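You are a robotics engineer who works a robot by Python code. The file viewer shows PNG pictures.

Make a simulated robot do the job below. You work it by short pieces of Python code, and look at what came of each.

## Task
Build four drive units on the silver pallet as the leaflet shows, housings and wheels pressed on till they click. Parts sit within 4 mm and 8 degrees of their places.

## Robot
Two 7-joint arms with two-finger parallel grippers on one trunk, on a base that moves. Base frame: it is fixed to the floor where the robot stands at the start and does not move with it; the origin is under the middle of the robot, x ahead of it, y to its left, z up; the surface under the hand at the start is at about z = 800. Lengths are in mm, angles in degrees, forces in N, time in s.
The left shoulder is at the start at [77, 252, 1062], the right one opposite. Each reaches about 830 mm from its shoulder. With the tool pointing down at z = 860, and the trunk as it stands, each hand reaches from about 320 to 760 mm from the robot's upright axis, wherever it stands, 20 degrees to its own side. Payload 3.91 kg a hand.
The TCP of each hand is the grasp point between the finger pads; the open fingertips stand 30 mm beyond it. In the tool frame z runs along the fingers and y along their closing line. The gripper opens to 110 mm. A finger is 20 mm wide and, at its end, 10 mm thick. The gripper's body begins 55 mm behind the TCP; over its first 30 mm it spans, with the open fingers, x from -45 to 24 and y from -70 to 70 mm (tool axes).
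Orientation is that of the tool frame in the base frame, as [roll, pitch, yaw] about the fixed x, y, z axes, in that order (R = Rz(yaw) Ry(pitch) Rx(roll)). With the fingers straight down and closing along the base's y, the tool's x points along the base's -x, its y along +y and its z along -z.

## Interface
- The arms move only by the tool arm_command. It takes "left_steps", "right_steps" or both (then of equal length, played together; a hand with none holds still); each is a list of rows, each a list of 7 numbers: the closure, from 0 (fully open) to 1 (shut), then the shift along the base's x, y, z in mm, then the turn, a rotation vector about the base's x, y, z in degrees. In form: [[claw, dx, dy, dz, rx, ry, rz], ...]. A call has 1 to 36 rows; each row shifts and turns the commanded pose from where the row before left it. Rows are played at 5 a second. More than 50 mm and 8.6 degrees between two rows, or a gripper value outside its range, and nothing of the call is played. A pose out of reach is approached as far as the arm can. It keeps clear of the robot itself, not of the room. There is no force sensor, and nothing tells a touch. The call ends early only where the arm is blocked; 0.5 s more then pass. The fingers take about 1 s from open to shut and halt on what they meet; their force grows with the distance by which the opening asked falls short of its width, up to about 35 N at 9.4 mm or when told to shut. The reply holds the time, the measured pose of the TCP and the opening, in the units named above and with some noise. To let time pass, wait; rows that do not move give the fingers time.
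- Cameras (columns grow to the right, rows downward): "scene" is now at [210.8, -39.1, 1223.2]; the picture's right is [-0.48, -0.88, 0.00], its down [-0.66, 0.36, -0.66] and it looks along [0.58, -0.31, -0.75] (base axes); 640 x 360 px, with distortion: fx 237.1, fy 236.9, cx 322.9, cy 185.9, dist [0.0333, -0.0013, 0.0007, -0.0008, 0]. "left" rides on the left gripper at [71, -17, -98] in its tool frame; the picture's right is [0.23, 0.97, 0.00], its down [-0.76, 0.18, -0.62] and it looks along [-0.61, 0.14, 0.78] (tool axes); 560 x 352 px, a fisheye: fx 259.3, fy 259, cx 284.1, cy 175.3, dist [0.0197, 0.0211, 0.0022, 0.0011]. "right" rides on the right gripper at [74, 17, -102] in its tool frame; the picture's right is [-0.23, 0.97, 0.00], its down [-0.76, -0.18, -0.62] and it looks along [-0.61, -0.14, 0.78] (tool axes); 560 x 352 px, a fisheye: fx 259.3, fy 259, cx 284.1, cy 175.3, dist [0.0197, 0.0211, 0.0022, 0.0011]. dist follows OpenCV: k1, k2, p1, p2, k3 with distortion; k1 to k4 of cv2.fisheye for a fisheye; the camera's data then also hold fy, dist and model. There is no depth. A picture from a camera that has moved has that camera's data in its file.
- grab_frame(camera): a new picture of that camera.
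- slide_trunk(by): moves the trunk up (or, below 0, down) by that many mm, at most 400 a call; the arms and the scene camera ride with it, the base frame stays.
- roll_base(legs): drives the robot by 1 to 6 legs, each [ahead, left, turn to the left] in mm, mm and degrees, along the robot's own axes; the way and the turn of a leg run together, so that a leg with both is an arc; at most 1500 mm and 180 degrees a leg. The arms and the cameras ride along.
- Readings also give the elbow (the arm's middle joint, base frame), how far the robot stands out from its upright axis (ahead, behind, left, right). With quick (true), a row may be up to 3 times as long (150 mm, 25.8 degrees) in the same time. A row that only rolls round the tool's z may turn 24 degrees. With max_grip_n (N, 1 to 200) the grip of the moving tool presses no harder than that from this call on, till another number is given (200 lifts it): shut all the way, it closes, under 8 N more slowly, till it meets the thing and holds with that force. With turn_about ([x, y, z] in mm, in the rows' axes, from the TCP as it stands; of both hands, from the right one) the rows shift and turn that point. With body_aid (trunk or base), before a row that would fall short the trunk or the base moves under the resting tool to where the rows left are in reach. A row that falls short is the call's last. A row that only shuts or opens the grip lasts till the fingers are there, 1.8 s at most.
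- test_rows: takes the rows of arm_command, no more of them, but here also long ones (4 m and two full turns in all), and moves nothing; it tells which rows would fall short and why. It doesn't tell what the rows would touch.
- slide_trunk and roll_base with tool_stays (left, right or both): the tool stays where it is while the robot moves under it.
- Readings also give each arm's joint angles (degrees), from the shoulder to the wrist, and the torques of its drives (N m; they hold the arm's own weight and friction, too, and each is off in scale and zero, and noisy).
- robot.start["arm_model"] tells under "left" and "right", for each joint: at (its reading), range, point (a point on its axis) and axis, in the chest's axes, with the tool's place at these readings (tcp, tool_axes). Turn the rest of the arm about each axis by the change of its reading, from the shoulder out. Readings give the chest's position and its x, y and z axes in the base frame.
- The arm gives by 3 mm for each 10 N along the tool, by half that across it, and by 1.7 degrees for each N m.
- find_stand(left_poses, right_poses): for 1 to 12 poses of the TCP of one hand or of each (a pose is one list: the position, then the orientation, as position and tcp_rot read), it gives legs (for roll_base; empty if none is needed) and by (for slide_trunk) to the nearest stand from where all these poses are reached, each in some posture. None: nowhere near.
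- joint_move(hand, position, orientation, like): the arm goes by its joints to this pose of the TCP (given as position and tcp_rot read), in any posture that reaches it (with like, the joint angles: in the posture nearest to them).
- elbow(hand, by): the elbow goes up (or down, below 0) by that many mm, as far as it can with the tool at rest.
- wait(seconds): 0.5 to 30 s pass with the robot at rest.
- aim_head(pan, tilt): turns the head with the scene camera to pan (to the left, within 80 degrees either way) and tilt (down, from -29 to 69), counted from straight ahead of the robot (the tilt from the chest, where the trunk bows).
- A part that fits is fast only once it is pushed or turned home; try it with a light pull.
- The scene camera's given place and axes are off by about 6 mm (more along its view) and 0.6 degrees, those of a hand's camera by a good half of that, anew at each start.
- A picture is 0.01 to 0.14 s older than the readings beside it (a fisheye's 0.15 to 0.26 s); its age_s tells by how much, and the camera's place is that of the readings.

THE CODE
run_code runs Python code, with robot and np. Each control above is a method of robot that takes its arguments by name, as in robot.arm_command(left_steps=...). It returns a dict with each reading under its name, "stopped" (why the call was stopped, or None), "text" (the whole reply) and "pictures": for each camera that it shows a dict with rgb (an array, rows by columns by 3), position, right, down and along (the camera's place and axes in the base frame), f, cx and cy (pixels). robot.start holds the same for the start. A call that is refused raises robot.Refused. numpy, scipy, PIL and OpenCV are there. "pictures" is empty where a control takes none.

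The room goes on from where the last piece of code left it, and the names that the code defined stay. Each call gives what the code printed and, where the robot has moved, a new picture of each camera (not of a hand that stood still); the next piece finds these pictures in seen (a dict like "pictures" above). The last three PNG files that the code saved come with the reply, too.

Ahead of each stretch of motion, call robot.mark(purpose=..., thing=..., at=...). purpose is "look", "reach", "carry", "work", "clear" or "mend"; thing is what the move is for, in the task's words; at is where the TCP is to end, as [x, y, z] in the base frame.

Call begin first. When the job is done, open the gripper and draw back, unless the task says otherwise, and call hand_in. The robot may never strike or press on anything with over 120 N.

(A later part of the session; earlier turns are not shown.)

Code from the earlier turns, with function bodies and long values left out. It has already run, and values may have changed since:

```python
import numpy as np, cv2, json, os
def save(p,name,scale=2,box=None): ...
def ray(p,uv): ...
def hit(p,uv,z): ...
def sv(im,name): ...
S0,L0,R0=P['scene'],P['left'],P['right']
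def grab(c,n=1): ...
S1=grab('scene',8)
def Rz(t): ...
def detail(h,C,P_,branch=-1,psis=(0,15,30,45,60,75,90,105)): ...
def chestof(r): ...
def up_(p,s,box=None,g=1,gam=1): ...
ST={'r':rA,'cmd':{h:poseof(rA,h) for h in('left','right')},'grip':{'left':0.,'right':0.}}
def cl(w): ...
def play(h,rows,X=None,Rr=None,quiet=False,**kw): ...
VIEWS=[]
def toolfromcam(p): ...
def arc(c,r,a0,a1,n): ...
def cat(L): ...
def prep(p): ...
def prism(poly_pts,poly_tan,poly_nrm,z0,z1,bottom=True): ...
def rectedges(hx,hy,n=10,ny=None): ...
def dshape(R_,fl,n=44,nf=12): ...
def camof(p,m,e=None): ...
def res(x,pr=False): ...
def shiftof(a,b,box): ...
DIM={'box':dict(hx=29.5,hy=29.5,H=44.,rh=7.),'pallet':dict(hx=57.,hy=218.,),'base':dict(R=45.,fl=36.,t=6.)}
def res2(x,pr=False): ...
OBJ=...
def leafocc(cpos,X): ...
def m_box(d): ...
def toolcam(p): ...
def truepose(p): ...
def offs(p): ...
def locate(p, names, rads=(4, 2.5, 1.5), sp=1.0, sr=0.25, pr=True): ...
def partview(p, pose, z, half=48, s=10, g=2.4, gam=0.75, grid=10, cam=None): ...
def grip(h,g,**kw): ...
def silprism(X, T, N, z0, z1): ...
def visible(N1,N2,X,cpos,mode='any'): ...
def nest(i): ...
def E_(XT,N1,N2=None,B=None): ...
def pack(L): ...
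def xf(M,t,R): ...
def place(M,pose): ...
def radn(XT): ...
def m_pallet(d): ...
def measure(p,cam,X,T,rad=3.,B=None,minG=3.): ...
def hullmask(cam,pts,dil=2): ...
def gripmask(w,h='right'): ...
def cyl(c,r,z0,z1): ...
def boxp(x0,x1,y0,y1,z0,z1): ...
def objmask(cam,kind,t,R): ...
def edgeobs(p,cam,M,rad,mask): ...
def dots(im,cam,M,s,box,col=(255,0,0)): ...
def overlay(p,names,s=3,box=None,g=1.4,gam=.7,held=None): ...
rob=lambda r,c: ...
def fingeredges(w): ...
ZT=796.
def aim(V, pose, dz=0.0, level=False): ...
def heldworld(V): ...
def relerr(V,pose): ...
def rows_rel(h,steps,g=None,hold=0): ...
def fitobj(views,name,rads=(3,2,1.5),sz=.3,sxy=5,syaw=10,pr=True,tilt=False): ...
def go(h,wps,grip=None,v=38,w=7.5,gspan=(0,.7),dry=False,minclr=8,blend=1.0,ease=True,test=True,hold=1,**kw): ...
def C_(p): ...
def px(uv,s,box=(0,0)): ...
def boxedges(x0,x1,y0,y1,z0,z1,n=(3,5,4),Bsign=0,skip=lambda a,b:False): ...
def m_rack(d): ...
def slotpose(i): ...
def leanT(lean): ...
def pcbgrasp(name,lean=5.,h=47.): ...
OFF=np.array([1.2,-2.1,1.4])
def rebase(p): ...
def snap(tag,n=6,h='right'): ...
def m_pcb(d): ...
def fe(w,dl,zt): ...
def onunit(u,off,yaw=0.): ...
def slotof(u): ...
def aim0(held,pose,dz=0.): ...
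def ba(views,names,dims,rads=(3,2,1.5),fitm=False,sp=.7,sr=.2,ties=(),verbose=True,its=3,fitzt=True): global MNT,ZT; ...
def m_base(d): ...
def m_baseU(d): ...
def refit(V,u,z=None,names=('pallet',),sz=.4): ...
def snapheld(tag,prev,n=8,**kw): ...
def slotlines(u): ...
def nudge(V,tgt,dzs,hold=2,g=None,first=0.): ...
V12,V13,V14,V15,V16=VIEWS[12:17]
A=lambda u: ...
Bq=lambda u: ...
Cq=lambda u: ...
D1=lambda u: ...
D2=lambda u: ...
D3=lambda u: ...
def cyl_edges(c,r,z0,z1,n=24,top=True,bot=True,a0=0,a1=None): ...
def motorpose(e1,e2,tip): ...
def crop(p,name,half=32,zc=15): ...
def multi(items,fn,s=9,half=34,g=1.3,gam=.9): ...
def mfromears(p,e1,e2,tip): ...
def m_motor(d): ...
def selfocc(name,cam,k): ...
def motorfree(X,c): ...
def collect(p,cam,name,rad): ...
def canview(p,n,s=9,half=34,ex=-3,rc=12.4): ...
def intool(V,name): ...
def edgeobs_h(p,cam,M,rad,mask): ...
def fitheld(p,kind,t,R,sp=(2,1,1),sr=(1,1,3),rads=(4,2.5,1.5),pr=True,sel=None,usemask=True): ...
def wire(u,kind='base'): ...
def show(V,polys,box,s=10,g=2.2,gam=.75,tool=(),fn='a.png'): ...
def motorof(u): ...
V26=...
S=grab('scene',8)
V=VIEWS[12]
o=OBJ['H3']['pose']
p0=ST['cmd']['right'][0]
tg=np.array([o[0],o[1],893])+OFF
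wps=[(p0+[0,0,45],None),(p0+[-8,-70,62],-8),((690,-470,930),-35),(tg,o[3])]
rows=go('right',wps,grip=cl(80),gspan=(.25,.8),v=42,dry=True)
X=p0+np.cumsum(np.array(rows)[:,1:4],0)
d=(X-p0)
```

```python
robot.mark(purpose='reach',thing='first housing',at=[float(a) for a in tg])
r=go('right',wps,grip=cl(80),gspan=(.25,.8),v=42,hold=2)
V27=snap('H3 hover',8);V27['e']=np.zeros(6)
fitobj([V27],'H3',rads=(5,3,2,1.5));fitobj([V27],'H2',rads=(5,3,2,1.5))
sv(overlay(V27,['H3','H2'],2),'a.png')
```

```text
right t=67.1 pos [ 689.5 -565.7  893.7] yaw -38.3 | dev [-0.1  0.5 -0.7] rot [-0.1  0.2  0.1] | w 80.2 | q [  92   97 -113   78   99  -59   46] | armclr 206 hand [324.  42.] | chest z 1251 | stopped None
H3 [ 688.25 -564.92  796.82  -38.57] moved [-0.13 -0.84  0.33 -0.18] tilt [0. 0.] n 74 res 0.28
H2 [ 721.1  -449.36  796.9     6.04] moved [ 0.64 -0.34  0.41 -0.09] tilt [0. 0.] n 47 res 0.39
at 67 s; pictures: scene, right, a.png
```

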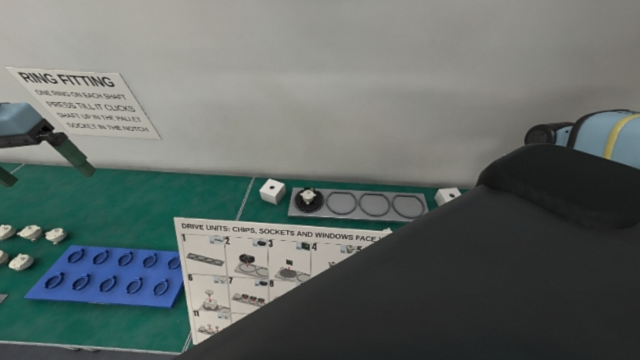

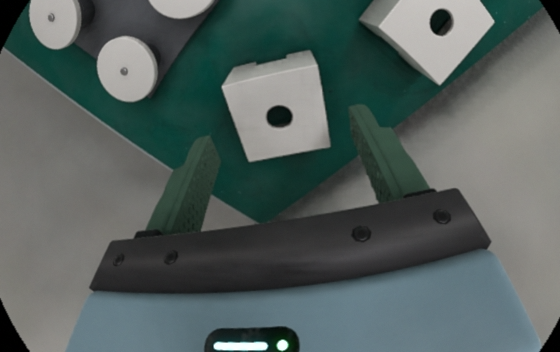

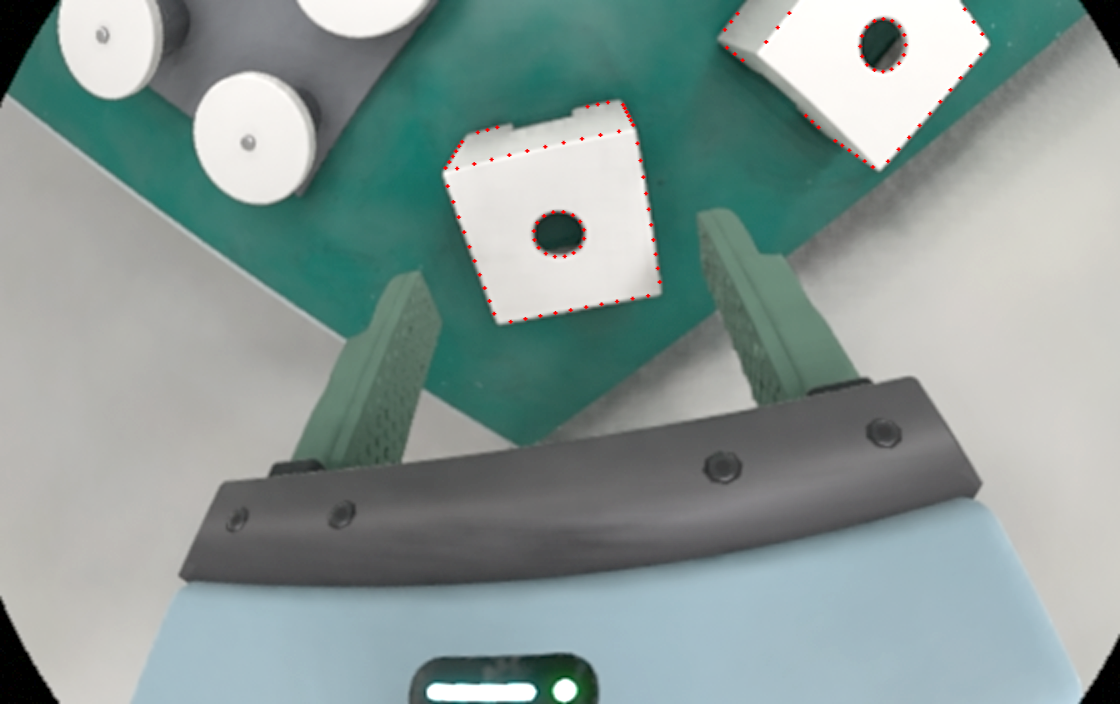

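```python
sv(up_(V27,8,(345,0,465,100),1.2,.8),'a.png')
sv(up_(V27,8,(210,35,340,100),1.1,1),'b.png')
c=C_(V27)
o=OBJ['H3']['pose'];Ro=Rz(np.radians(o[3]))
def hitplane(c,uv,p0,n):
    d=ray(c,np.array(uv,float));t=((p0-c['position'])@n)/(d@n);return c['position']+d*t
for uv in [(512,124),(514,131),(574,119),(573,109)]:
    X=hitplane(c,px(uv,2),o[:3]+Ro@[-29.8,0,0],Ro[:,0]);print(((X-o[:3])@Ro).round(1))
```

```text
[-29.8 -11.2   1.6]
[-29.8  -9.3  13.8]
[-29.8  12.1  16.4]
[-29.8  12.   -0. ]
at 67 s; pictures: a.png, b.png
```

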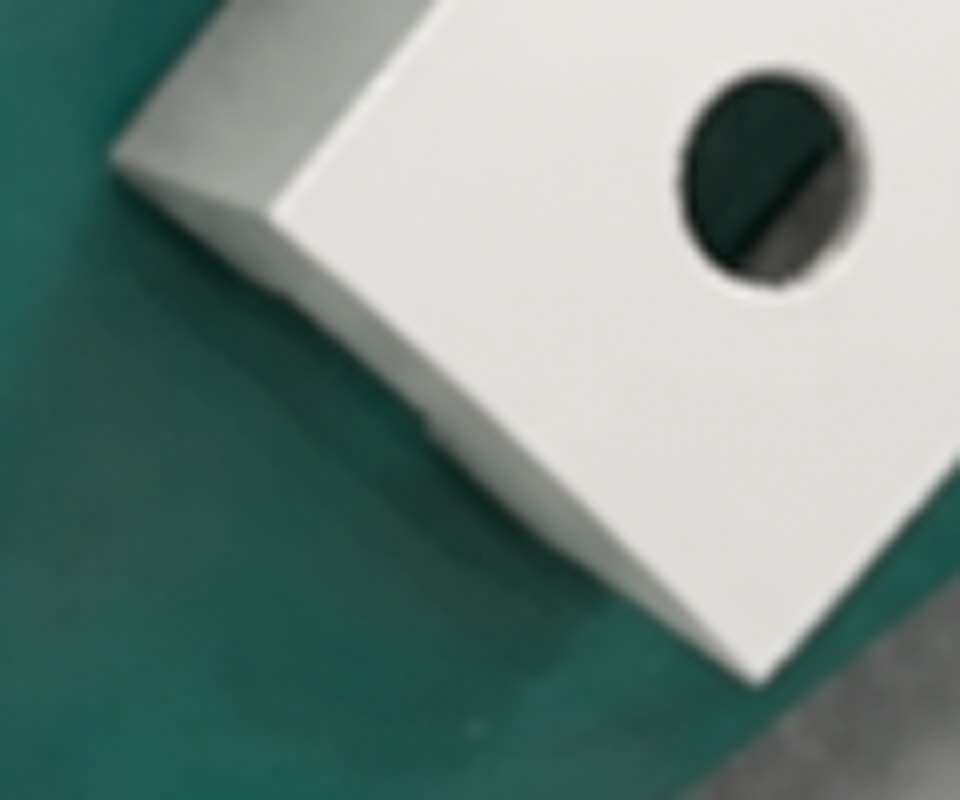

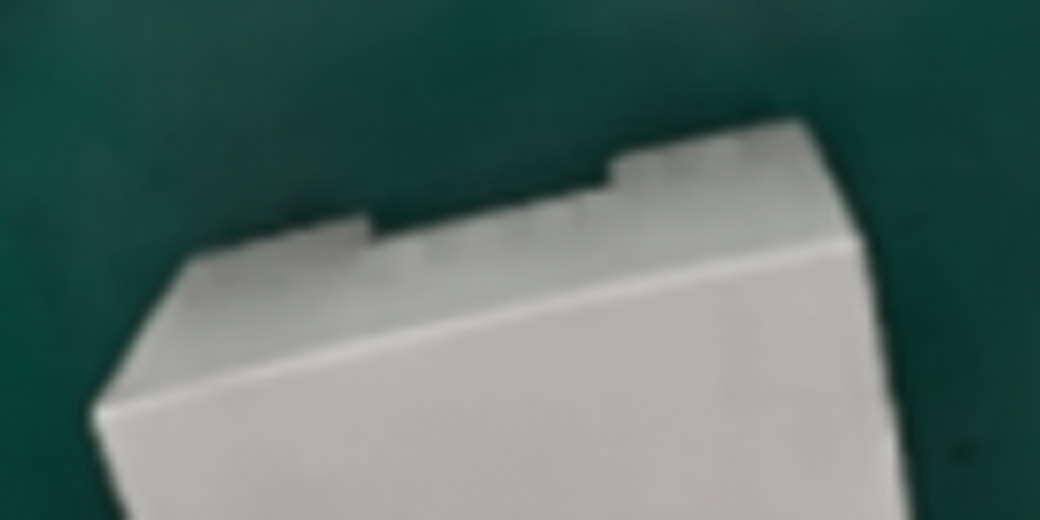

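```python
WIN={'H1':-28.3,'H2':-84.,'H3':141.5,'H4':65.8}
o=OBJ['H3']['pose'];tg=np.array([o[0],o[1],ZT+43.5])+OFF
robot.mark(purpose='reach',thing='first housing',at=[float(a) for a in tg])
r=go('right',[(tg,o[3])],grip=cl(72),gspan=(.3,1),v=25,hold=0)
r=grip('right',1.0,max_grip_n=35)
V28=snap('H3 held',8);V28['e']=np.zeros(6)
t,R=intool(V28,'H3');print(t)
tH,RH=fitheld(V28,'box',t,R)
sv(overlay(V28,[],3,(130,20,450,260),1.1,1,held=V28['held']),'a.png')
```

```text
right t=68.5 pos [ 688.6 -565.2  840.8] yaw -38.8 | dev [-0.8  1.8 -0.6] rot [-0.1  0.3 -0.2] | w 72.0 | q [  86   91 -120   72  107  -49   43] | armclr 202 hand [335.  42.] | chest z 1251 | stopped None
right t=69.5 pos [ 689.1 -566.   841.7] yaw -38.8 | dev [-0.3  1.   0.3] rot [-0.2  0.3 -0.2] | w 58.9 | q [  86   91 -120   72  107  -49   43] | armclr 202 hand [336.  42.] | chest z 1251 | stopped None
[ 2.94472332e-02 -2.35060833e-02  4.31764642e+01]
held box [-0.4  -0.   43.31] rot [ 0.43 -0.19  0.3 ] d [-0.43  0.02  0.13 -0.46 -0.23 -0.25] sd [0.18 0.24 0.21 0.37 0.17 0.25] n 56 res 0.23
at 70 s; pictures: scene, right, a.png
```

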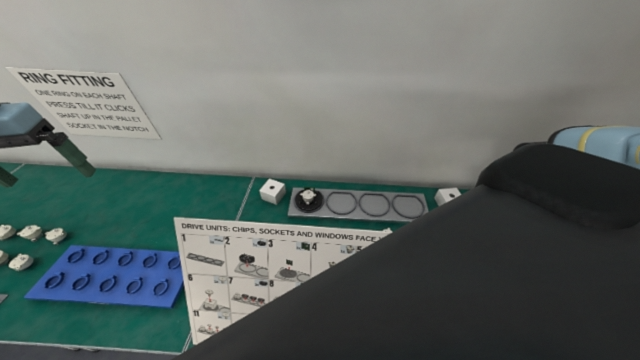

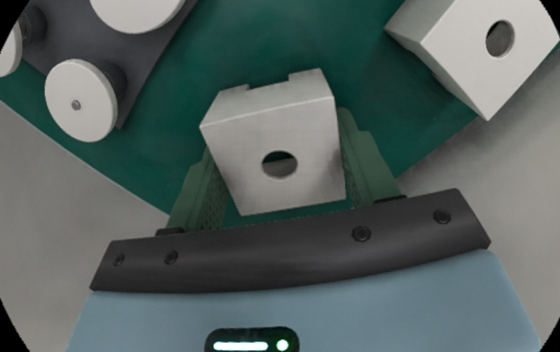

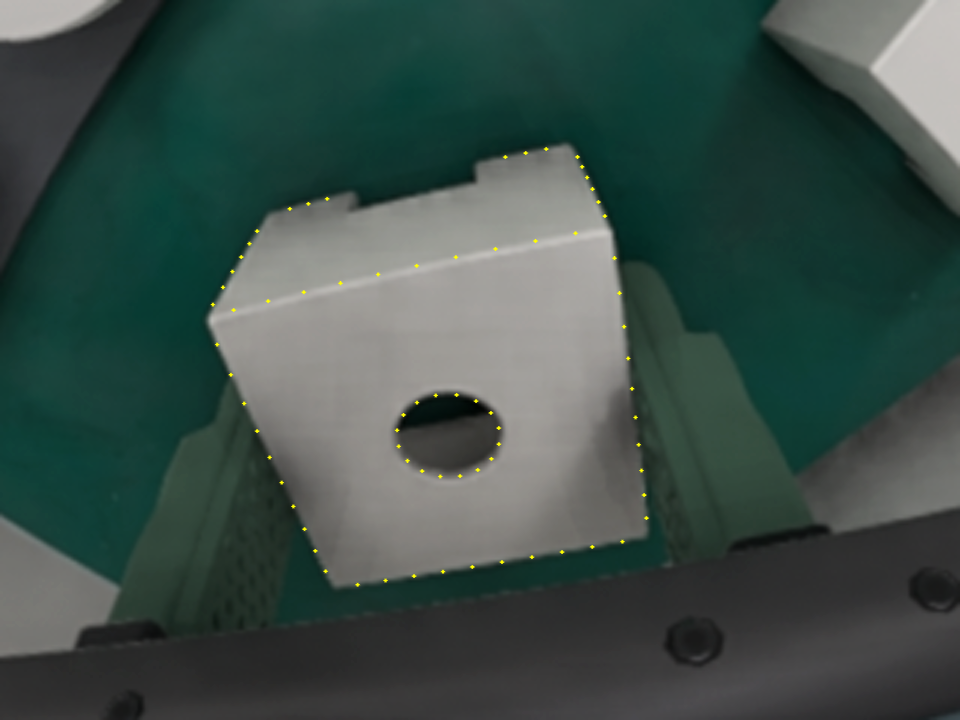

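```python
c=C_(V28);o=OBJ['H3']['pose'];Ro=Rz(np.radians(o[3]))
for uv in [(420,425),(470,416)]: print('inner far edge',((hit(c,px(uv,3,(130,20)),ZT)-o[:3])@Ro).round(1))
def housingof(u): return onunit(u,(0,0,DIM['base']['t']))
HP=housingof('U1');print(HP)
p,R=aim0(V28['held'],HP,46.);p=p+[0.1,-.9,1]
p0=ST['cmd']['right'][0]
wps=[(p0+[0,0,55],None),(p0+[5,60,85],-33),(p+[0,-75,16],R),(p+[0,0,12],R),(p,R)]
rows=go('right',wps,v=40,dry=True)
print((p0+np.cumsum(np.array(rows)[:,1:4],0)).round(0))
```

```text
inner far edge [ 26.9 -13.5  -0.3]
inner far edge [27.  -2.  -0.3]
[721.32612412   3.81188319 823.43354087  -4.51408785]
rows 19 clear leaflet/wall [146.  42.] every row is in reach
[[ 689. -567.  850.]
 [ 690. -564.  878.]
 [ 691. -547.  904.]
 [ 694. -514.  920.]
 [ 696. -478.  926.]
 [ 699. -440.  927.]
 [ 701. -403.  928.]
 [ 704. -365.  928.]
 [ 706. -327.  928.]
 [ 708. -289.  929.]
 [ 711. -252.  929.]
 [ 713. -214.  930.]
 [ 716. -176.  930.]
 [ 718. -138.  930.]
 [ 720. -100.  931.]
 [ 722.  -63.  930.]
 [ 722.  -26.  928.]
 [ 722.   -3.  920.]
 [ 722.    1.  915.]]
at 70 s; pictures: scene
```

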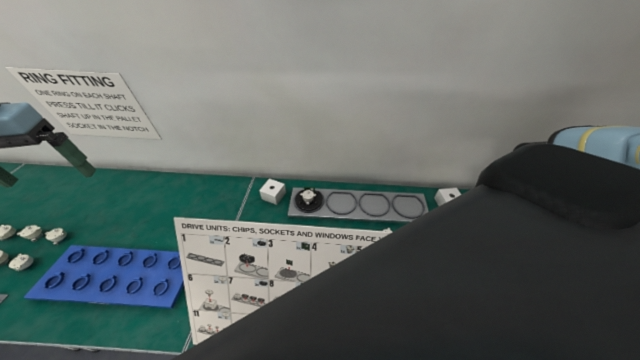

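```python
robot.mark(purpose='carry',thing='first housing',at=[float(a) for a in p-[0,0,46]])
r=go('right',wps,v=40,hold=2)
V29=snap('H3 over U1',10);V29['e']=V26['e'].copy();V29['occ']={'pallet':['U1']};V29['full']=V26.get('full')
fitheld(V29,'box',*V28['held'][1:])
locate(V29,['pallet','H4'],sp=1.5,sr=.2)
relerr(V29,HP)
sv(overlay(V29,['pallet','H4'],2,None,1.1,.8,held=V29['held']),'b.png')
show(V29,wire('U1'),(210,20,350,110),s=8,g=2.2)
```

```text
right t=74.0 pos [722.    1.  914.8] yaw -5.0 | dev [-0.2  0.2 -0.3] rot [ 0.   0.3 -0.2] | w 58.9 | q [  92   33 -102   74   88  -72   76] | armclr 108 hand [147.  63.] | chest z 1252 | stopped None
held box [-0.37  0.05 43.61] rot [0.36 0.08 0.32] d [ 0.03  0.05  0.31  0.08  0.28 -0.03] sd [0.19 0.26 0.31 0.42 0.21 0.27] n 50 res 0.50
H3 over U1 e [-0.44  1.3  -1.45 -0.05  0.05  0.04] n 407 res 0.23 true [720.6   4.2 912.3] cmd-true [ 1.6 -3.4  2.8] [ 0.05 -0.    0.01]
part - place: d [-0.4   0.38 45.25] rot [0.3  0.08 0.02]
at 74 s; pictures: scene, right, b.png, a.png
```

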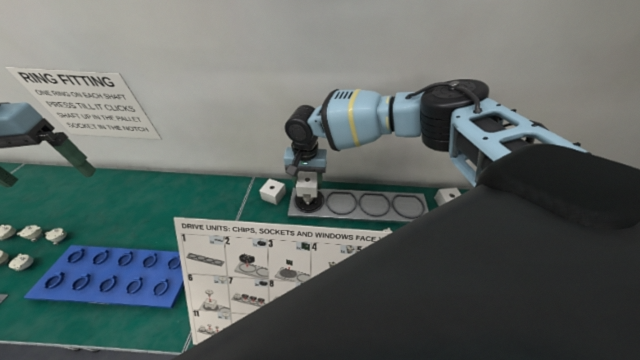

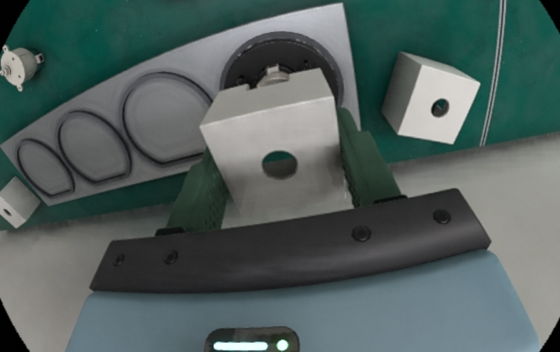

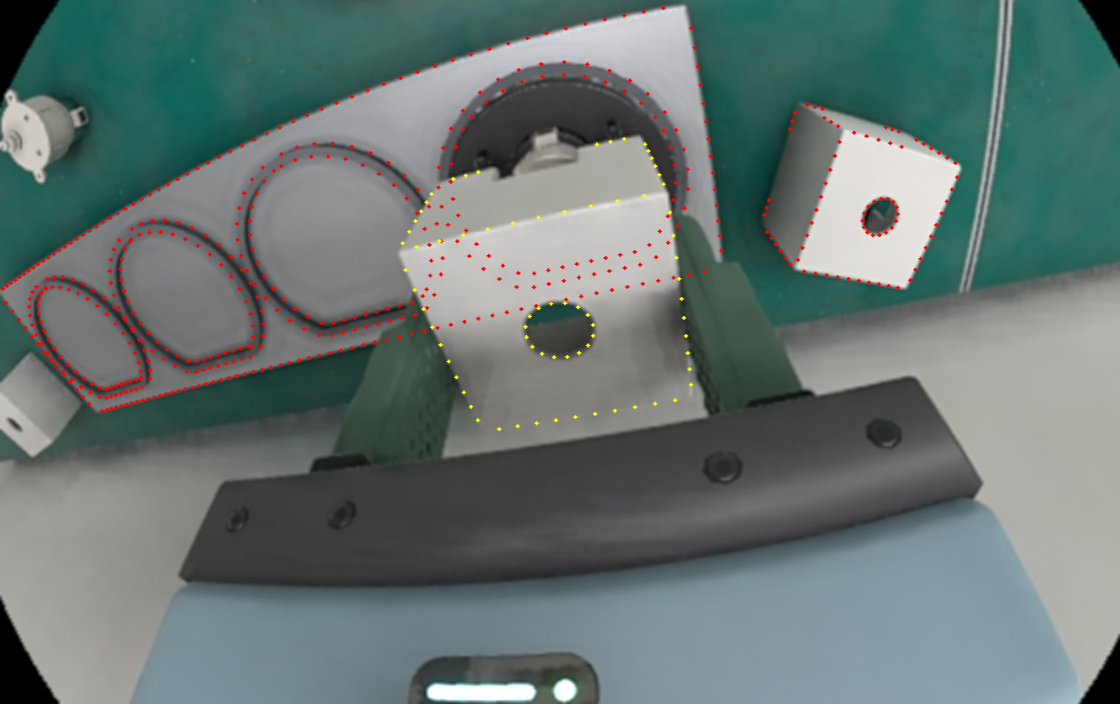

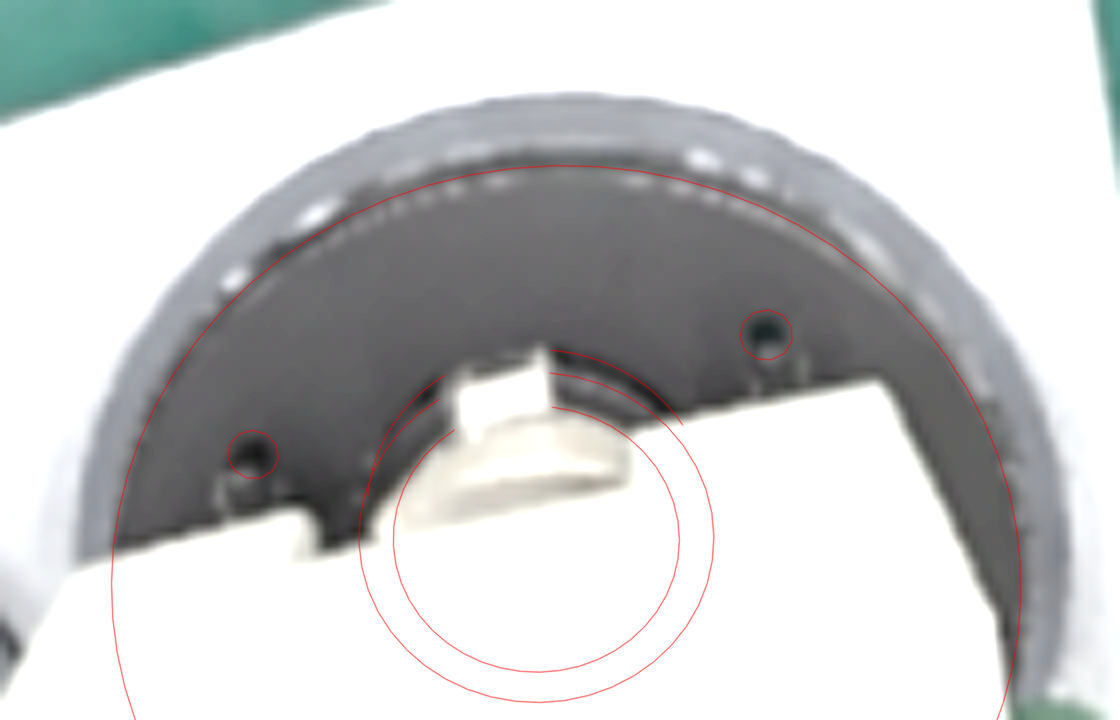

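```python
r=nudge(V29,HP,[-12,-12,-6],first=-4.)
V30=snapheld('H3 near',V29,10)
fitheld(V30,'box',*V28['held'][1:],sp=(.5,.3,.5),sr=(.5,.5,.5))
locate(V30,['pallet','H4'],sp=1.5,sr=.2)
relerr(V30,HP)
show(V30,wire('U1'),(190,20,370,130),s=6,g=2.2)
```

```text
part - place: d [-0.4   0.38 45.25] rot [0.3  0.08 0.02]
right t=75.3 pos [722.1   1.4 879.1] yaw -5.0 | dev [-0.5  1.  -2. ] rot [ 0.   0.3 -0.2] | w 58.9 | q [  89   31 -103   70   87  -69   75] | armclr 96 hand [158.  63.] | chest z 1252 | stopped None
held box [-0.41  0.07 43.46] rot [ 0.3  -0.04  0.35] d [-0.01  0.07  0.16  0.14  0.15 -0.05] sd [0.17 0.17 0.19 0.27 0.17 0.21] n 57 res 0.34
H3 near e [-0.44  1.9  -2.17 -0.08  0.05  0.07] n 380 res 0.24 true [721.    4.4 877.6] cmd-true [ 1.6 -4.   3.6] [ 0.08  0.   -0.02]
part - place: d [ 0.    0.6  10.67] rot [ 0.22 -0.05  0.07]
at 75 s; pictures: scene, right, a.png
```

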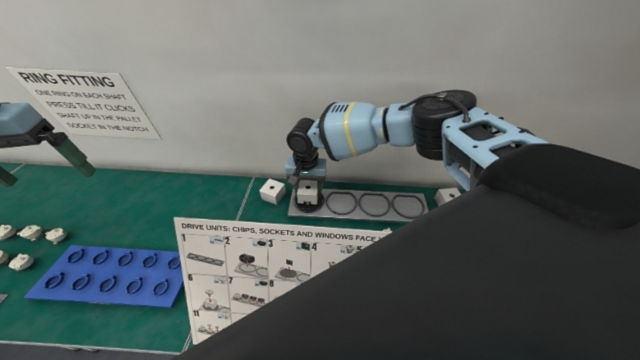

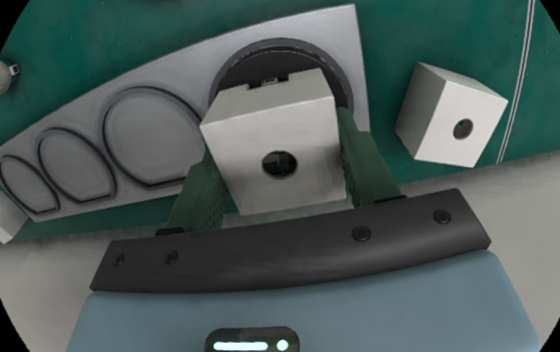

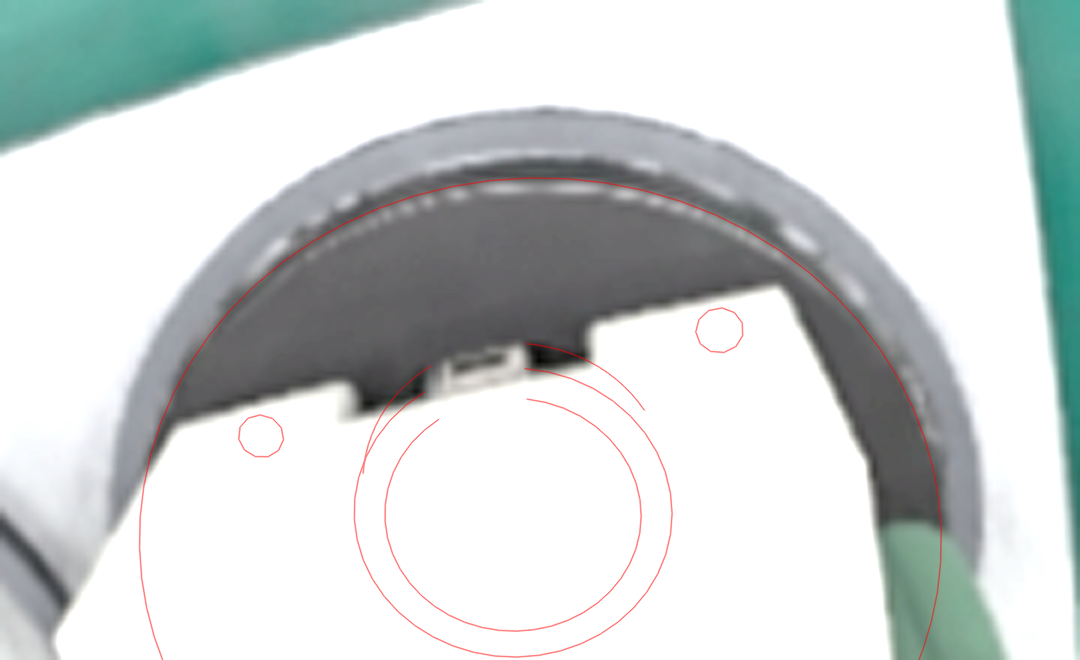

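```python
robot.mark(purpose='work',thing='press first housing on',at=[float(a) for a in ST['cmd']['right'][0]-[0,0,11]])
r=play('right',rows_rel('right',[(0,-.45,-1),(0,0,-3.5),(0,0,-3.5),(0,0,-3)],hold=2))
def chk(tag,prev,tgt,names=('pallet','H4'),n=10,sp=(1,.5,1.5),sr=(1,1,.7)):
    V=snapheld(tag,prev,n);fitheld(V,*prev['held'],sp=sp,sr=sr);locate(V,list(names),sp=3,sr=.4);relerr(V,tgt);return V
V31=chk('H3 down',V30,HP)
show(V31,wire('U1'),(190,20,370,130),s=6,g=2.2)
print(r['right_joint torques'] if 'right_joint torques' in r else list(r.keys()))
```

```text
right t=76.6 pos [7.229e+02 7.000e-01 8.707e+02] yaw -5.0 | dev [0.3 0.7 0.6] rot [ 0.   0.3 -0.2] | w 58.9 | q [  88   31 -103   69   87  -68   75] | armclr 92 hand [162.  62.] | chest z 1252 | stopped None
held box [-0.34  0.08 43.4 ] rot [0.47 0.02 0.36] d [ 0.07  0.   -0.06 -0.17  0.06 -0.01] sd [0.18 0.22 0.21 0.35 0.18 0.23] n 57 res 0.28
H3 down e [-0.01  1.68 -0.4  -0.03 -0.02 -0.03] n 376 res 0.23 true [721.4   3.8 868.3] cmd-true [ 1.2 -3.8  1.8] [0.03 0.07 0.08]
part - place: d [0.46 0.01 1.5 ] rot [ 0.44 -0.06 -0.02]
[17.28, 1.15, 5.63, -0.54, 0.11, -0.07, -0.05]
at 77 s; pictures: scene, right, a.png
```

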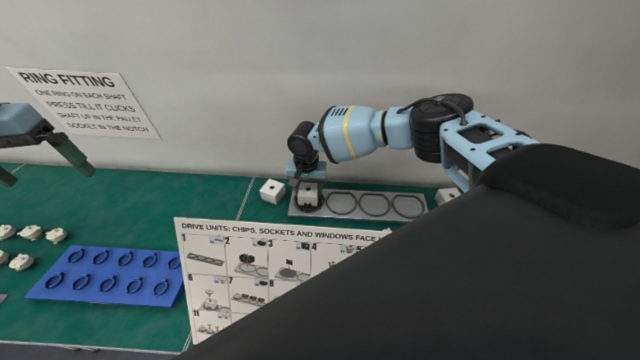

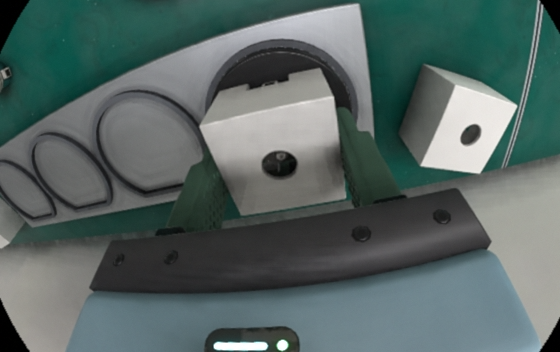

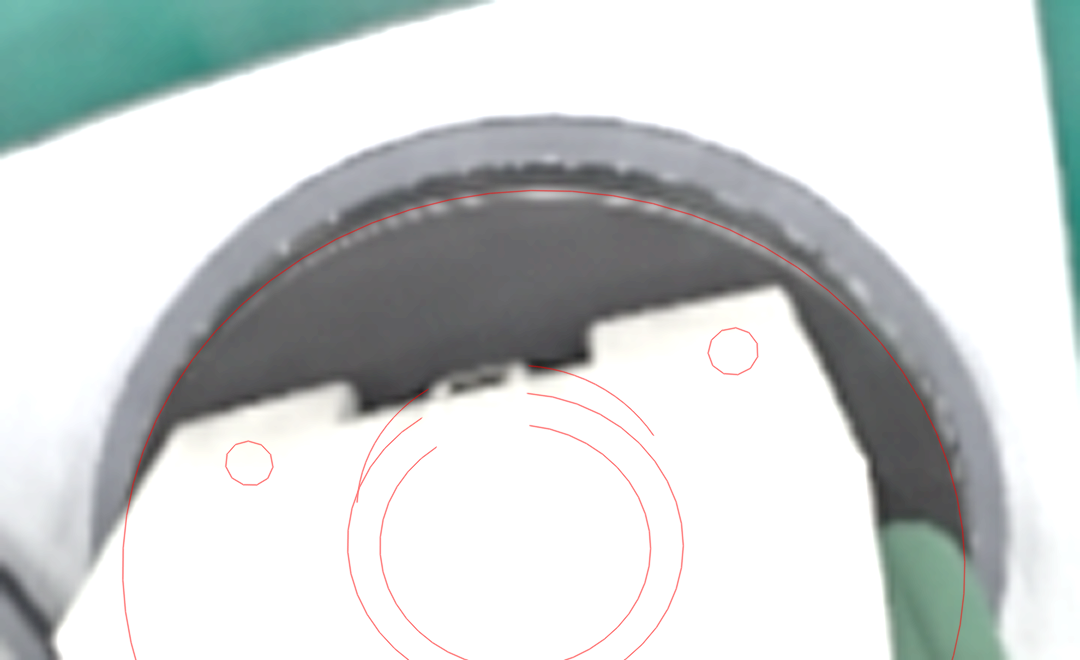

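```python
r=play('right',rows_rel('right',[(0,0,-2),(0,0,-2),(0,0,-2)],hold=2))
V32=chk('H3 press',V31,HP)
show(V32,wire('U1'),(190,20,370,130),s=6,g=2.2)
print(r['right_joint torques'])
```

```text
right t=77.7 pos [723.8   1.5 869.8] yaw -5.0 | dev [1.2 1.5 5.7] rot [-0.1  0.2 -0.2] | w 58.9 | q [  88   30 -103   68   87  -68   74] | armclr 90 hand [163.  61.] | chest z 1251 | stopped None
held box [-0.32  0.09 43.34] rot [0.54 0.   0.35] d [ 0.02  0.02 -0.06 -0.07 -0.02  0.01] sd [0.18 0.22 0.22 0.36 0.18 0.23] n 57 res 0.30
H3 press e [ 0.01  2.04  4.55 -0.19 -0.15 -0.01] n 367 res 0.23 true [721.4   4.1 867.3] cmd-true [ 1.2 -4.1 -3.1] [0.19 0.2  0.06]
part - place: d [0.54 0.28 0.52] rot [ 0.36 -0.21 -0.01]
[12.3, 0.68, 3.1, 0.04, 0.32, 0.34, 0.03]
at 78 s; pictures: scene, a.png
```

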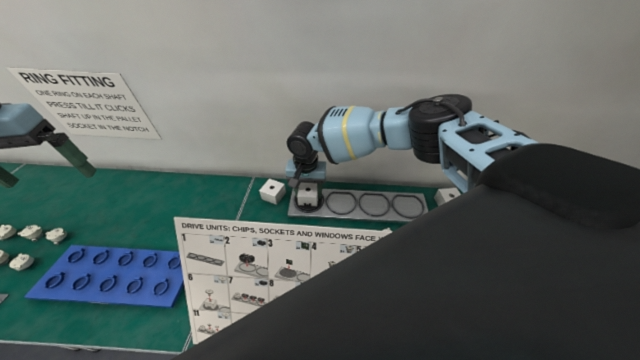

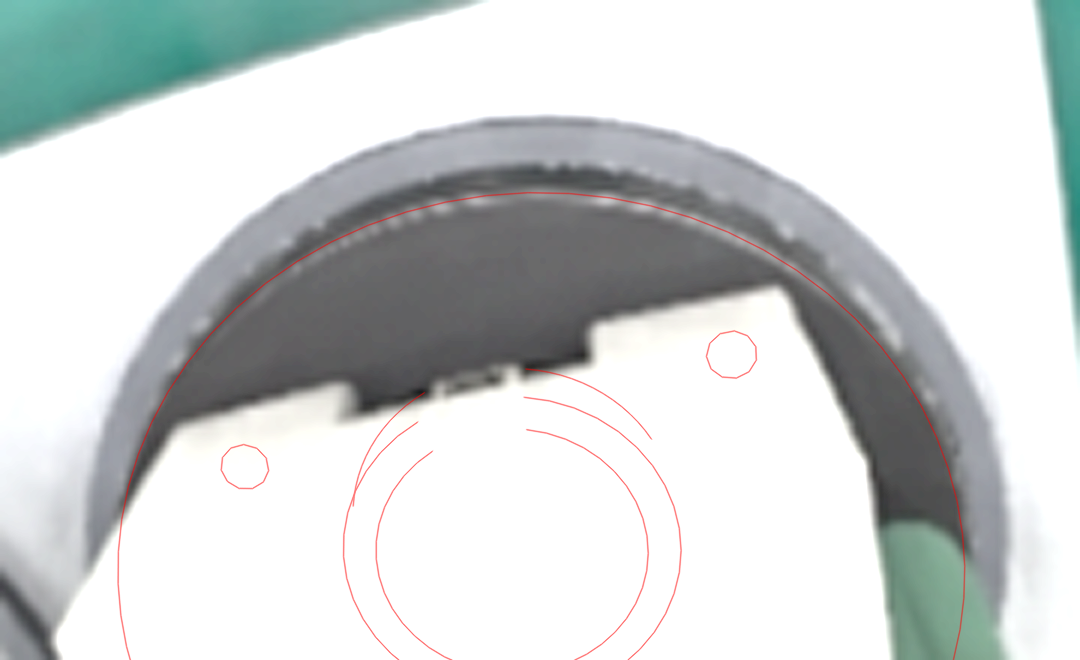

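```python
r=play('right',rows_rel('right',[(0,0,-2),(0,0,-2.5)],hold=2))
V33=chk('H3 press2',V32,HP)
print(r['right_joint torques'])
```

```text
right t=78.6 pos [723.8   1.6 869.7] yaw -4.8 | dev [ 1.2  1.6 10.1] rot [-0.2  0.1  0. ] | w 58.9 | q [  88   30 -103   68   87  -68   74] | armclr 90 hand [163.  62.] | chest z 1251 | stopped None
held box [-0.29  0.06 43.3 ] rot [0.53 0.02 0.32] d [ 0.03 -0.03 -0.04  0.    0.02  0.03] sd [0.18 0.22 0.22 0.35 0.18 0.23] n 57 res 0.28
H3 press2 e [ 0.03  2.2   9.   -0.22 -0.13 -0.03] n 370 res 0.23 true [721.4   4.3 867.2] cmd-true [ 1.2 -4.3 -7.6] [0.22 0.18 0.08]
part - place: d [0.5  0.39 0.51] rot [ 0.33 -0.17 -0.06]
[8.92, -0.32, 1.49, -0.05, 0.26, 0.8, 0.03]
at 79 s; pictures: scene
```

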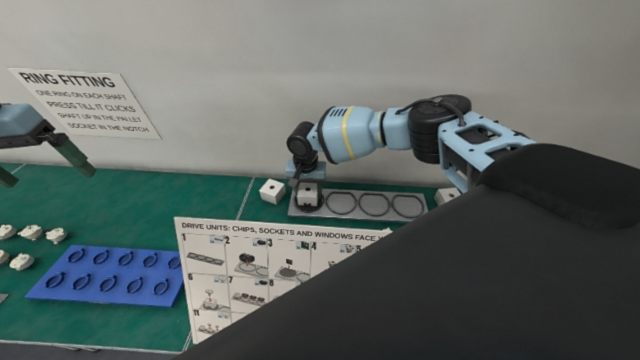

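```python
robot.mark(purpose='work',thing='light pull on first housing',at=[float(a) for a in ST['cmd']['right'][0]+[0,0,13.5]])
r=play('right',rows_rel('right',[(0,0,5),(0,0,5),(0,0,3.5)],hold=2))
V34=chk('H3 pull',V33,HP)
print(r['right_joint torques'])
def shiftcmp(Va,Vb,box=(190,20,370,130),s=6,g=2.,fn='a.png'):
    a=up_(Va,s,box,g,.75).mean(2);b=up_(Vb,s,box,g,.75).mean(2);sv(np.dstack([a,b,b]).astype(np.uint8),fn)
shiftcmp(V33,V34)
```

```text
right t=80.3 pos [7.217e+02 2.000e-01 8.737e+02] yaw -5.0 | dev [-0.9  0.2  0.6] rot [ 0.   0.2 -0.2] | w 58.9 | q [  88   31 -103   69   87  -68   75] | armclr 92 hand [160.  63.] | chest z 1252 | stopped None
held box [-3.30e-01  4.00e-02  4.35e+01] rot [0.43 0.07 0.31] d [-0.04 -0.02  0.21  0.1   0.04  0.01] sd [0.18 0.22 0.21 0.36 0.17 0.23] n 57 res 0.31
H3 pull e [-1.51  1.48  3.62 -0.34 -0.08  0.12] n 211 res 0.39 true [719.9   3.6 875.4] cmd-true [ 2.7 -3.6 -2.2] [ 0.34  0.13 -0.07]
part - place: d [-0.96 -0.57  8.43] rot [ 0.1  -0.1   0.08]
[17.95, 2.08, 6.29, -1.2, 0.05, -0.16, -0.12]
at 80 s; pictures: scene, right, a.png
```

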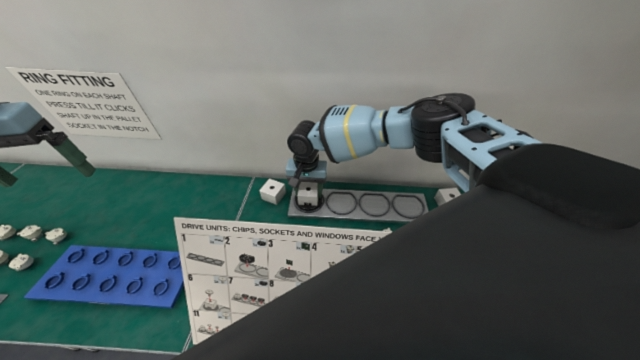

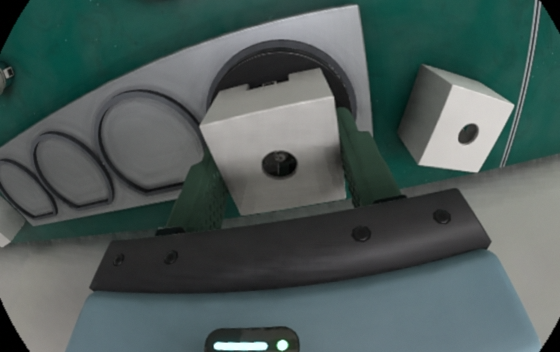

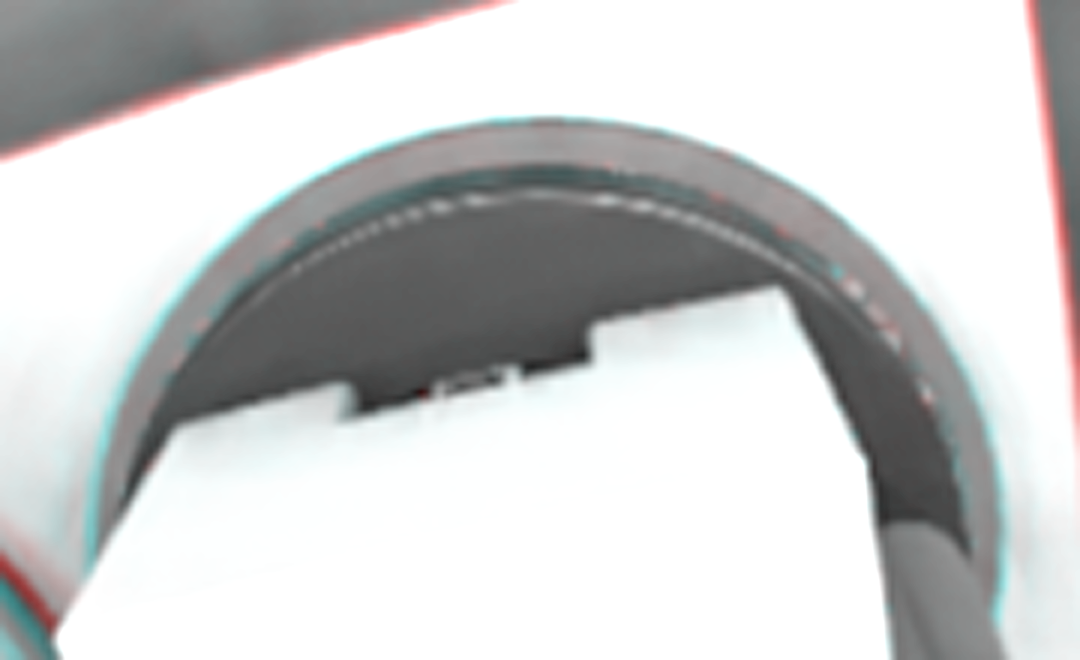

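```python
V34['e']=np.array([-.4,1.7,-1.5,0,0,0]);locate(V34,['pallet','H4'],sp=3,sr=.4);relerr(V34,HP)
sv(up_(V14,7,(65,130,215,250),1.4,.7),'a.png')
sv(up_(V27,5,(20,0,230,115),1.2,.7),'b.png')
sv(up_(VIEWS[16],6,(50,110,240,250),1.4,.7),'c.png')
```

```text
H3 pull e [-0.76  1.97 -0.82 -0.03 -0.05  0.03] n 376 res 0.24 true [720.6   4.1 870.9] cmd-true [ 2.  -4.1  2.2] [0.03 0.1  0.02]
part - place: d [-0.3   0.21  3.98] rot [ 0.41 -0.04 -0.01]
at 80 s; pictures: a.png, b.png, c.png
```

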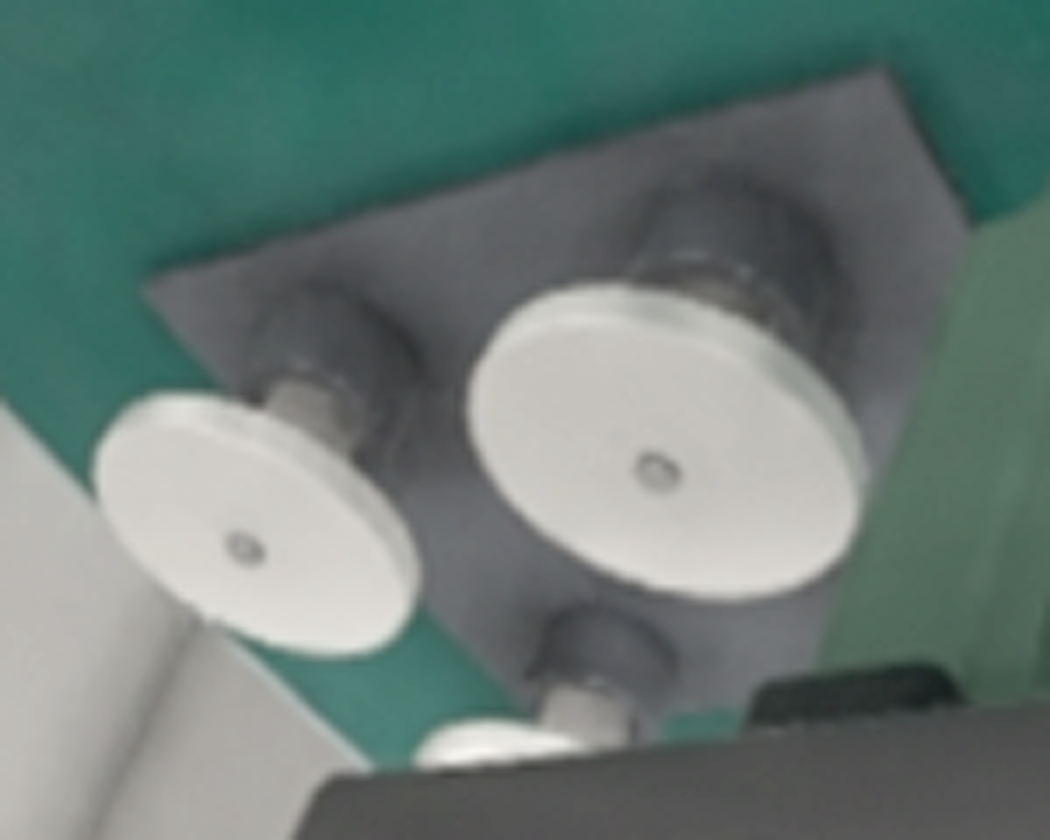

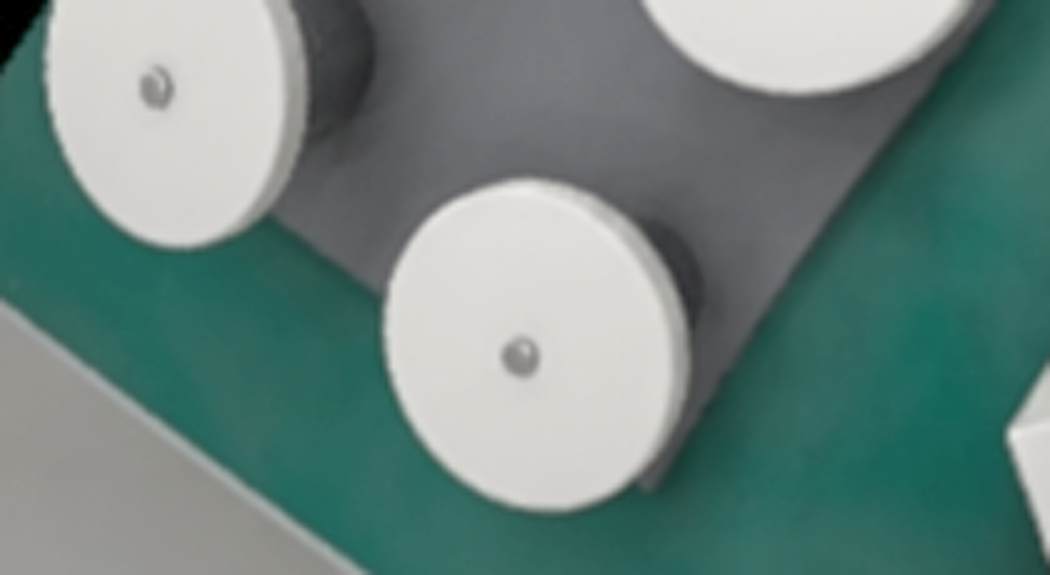

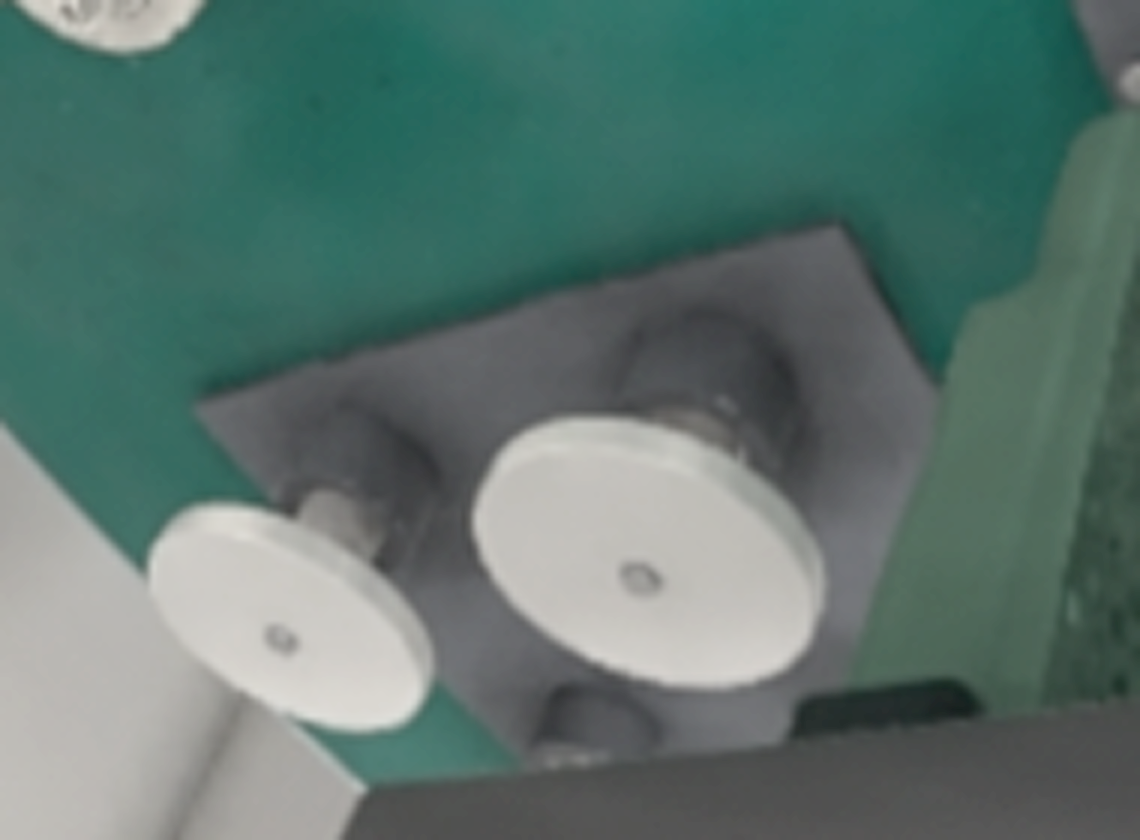

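```python
ims=[]
for k in ['S0','S1','L1','R1','L2','R2','S2','L3','R3']:
    im=cv2.resize(np.ascontiguousarray(globals()[k]['rgb']),(480,290));cv2.putText(im,k,(5,25),0,.9,(255,255,0),2);ims.append(im)
sv(np.vstack([np.hstack(ims[i:i+3]) for i in (0,3,6)]),'a.png')
```

```text
at 80 s; pictures: a.png
```

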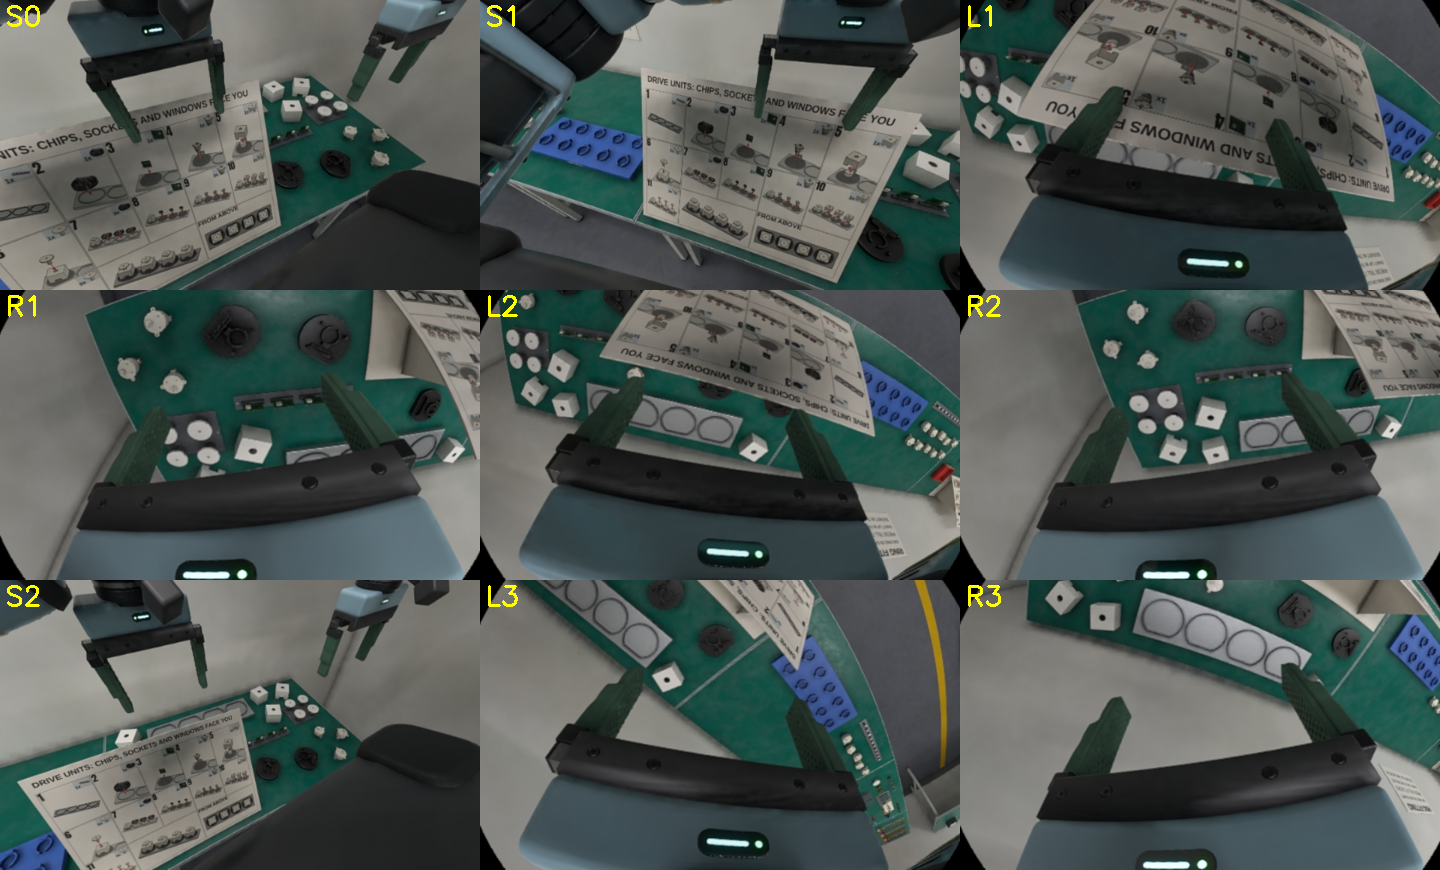

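```python
sv(up_(S0,9,(20,290,140,360),1.5,.8),'a.png')
sv(up_(S0,6,(140,255,380,360),1.6,.8),'b.png')
sv(up_(S1,8,(210,165,370,300),1.5,.8),'c.png')
```

```text
at 80 s; pictures: a.png, b.png, c.png
```

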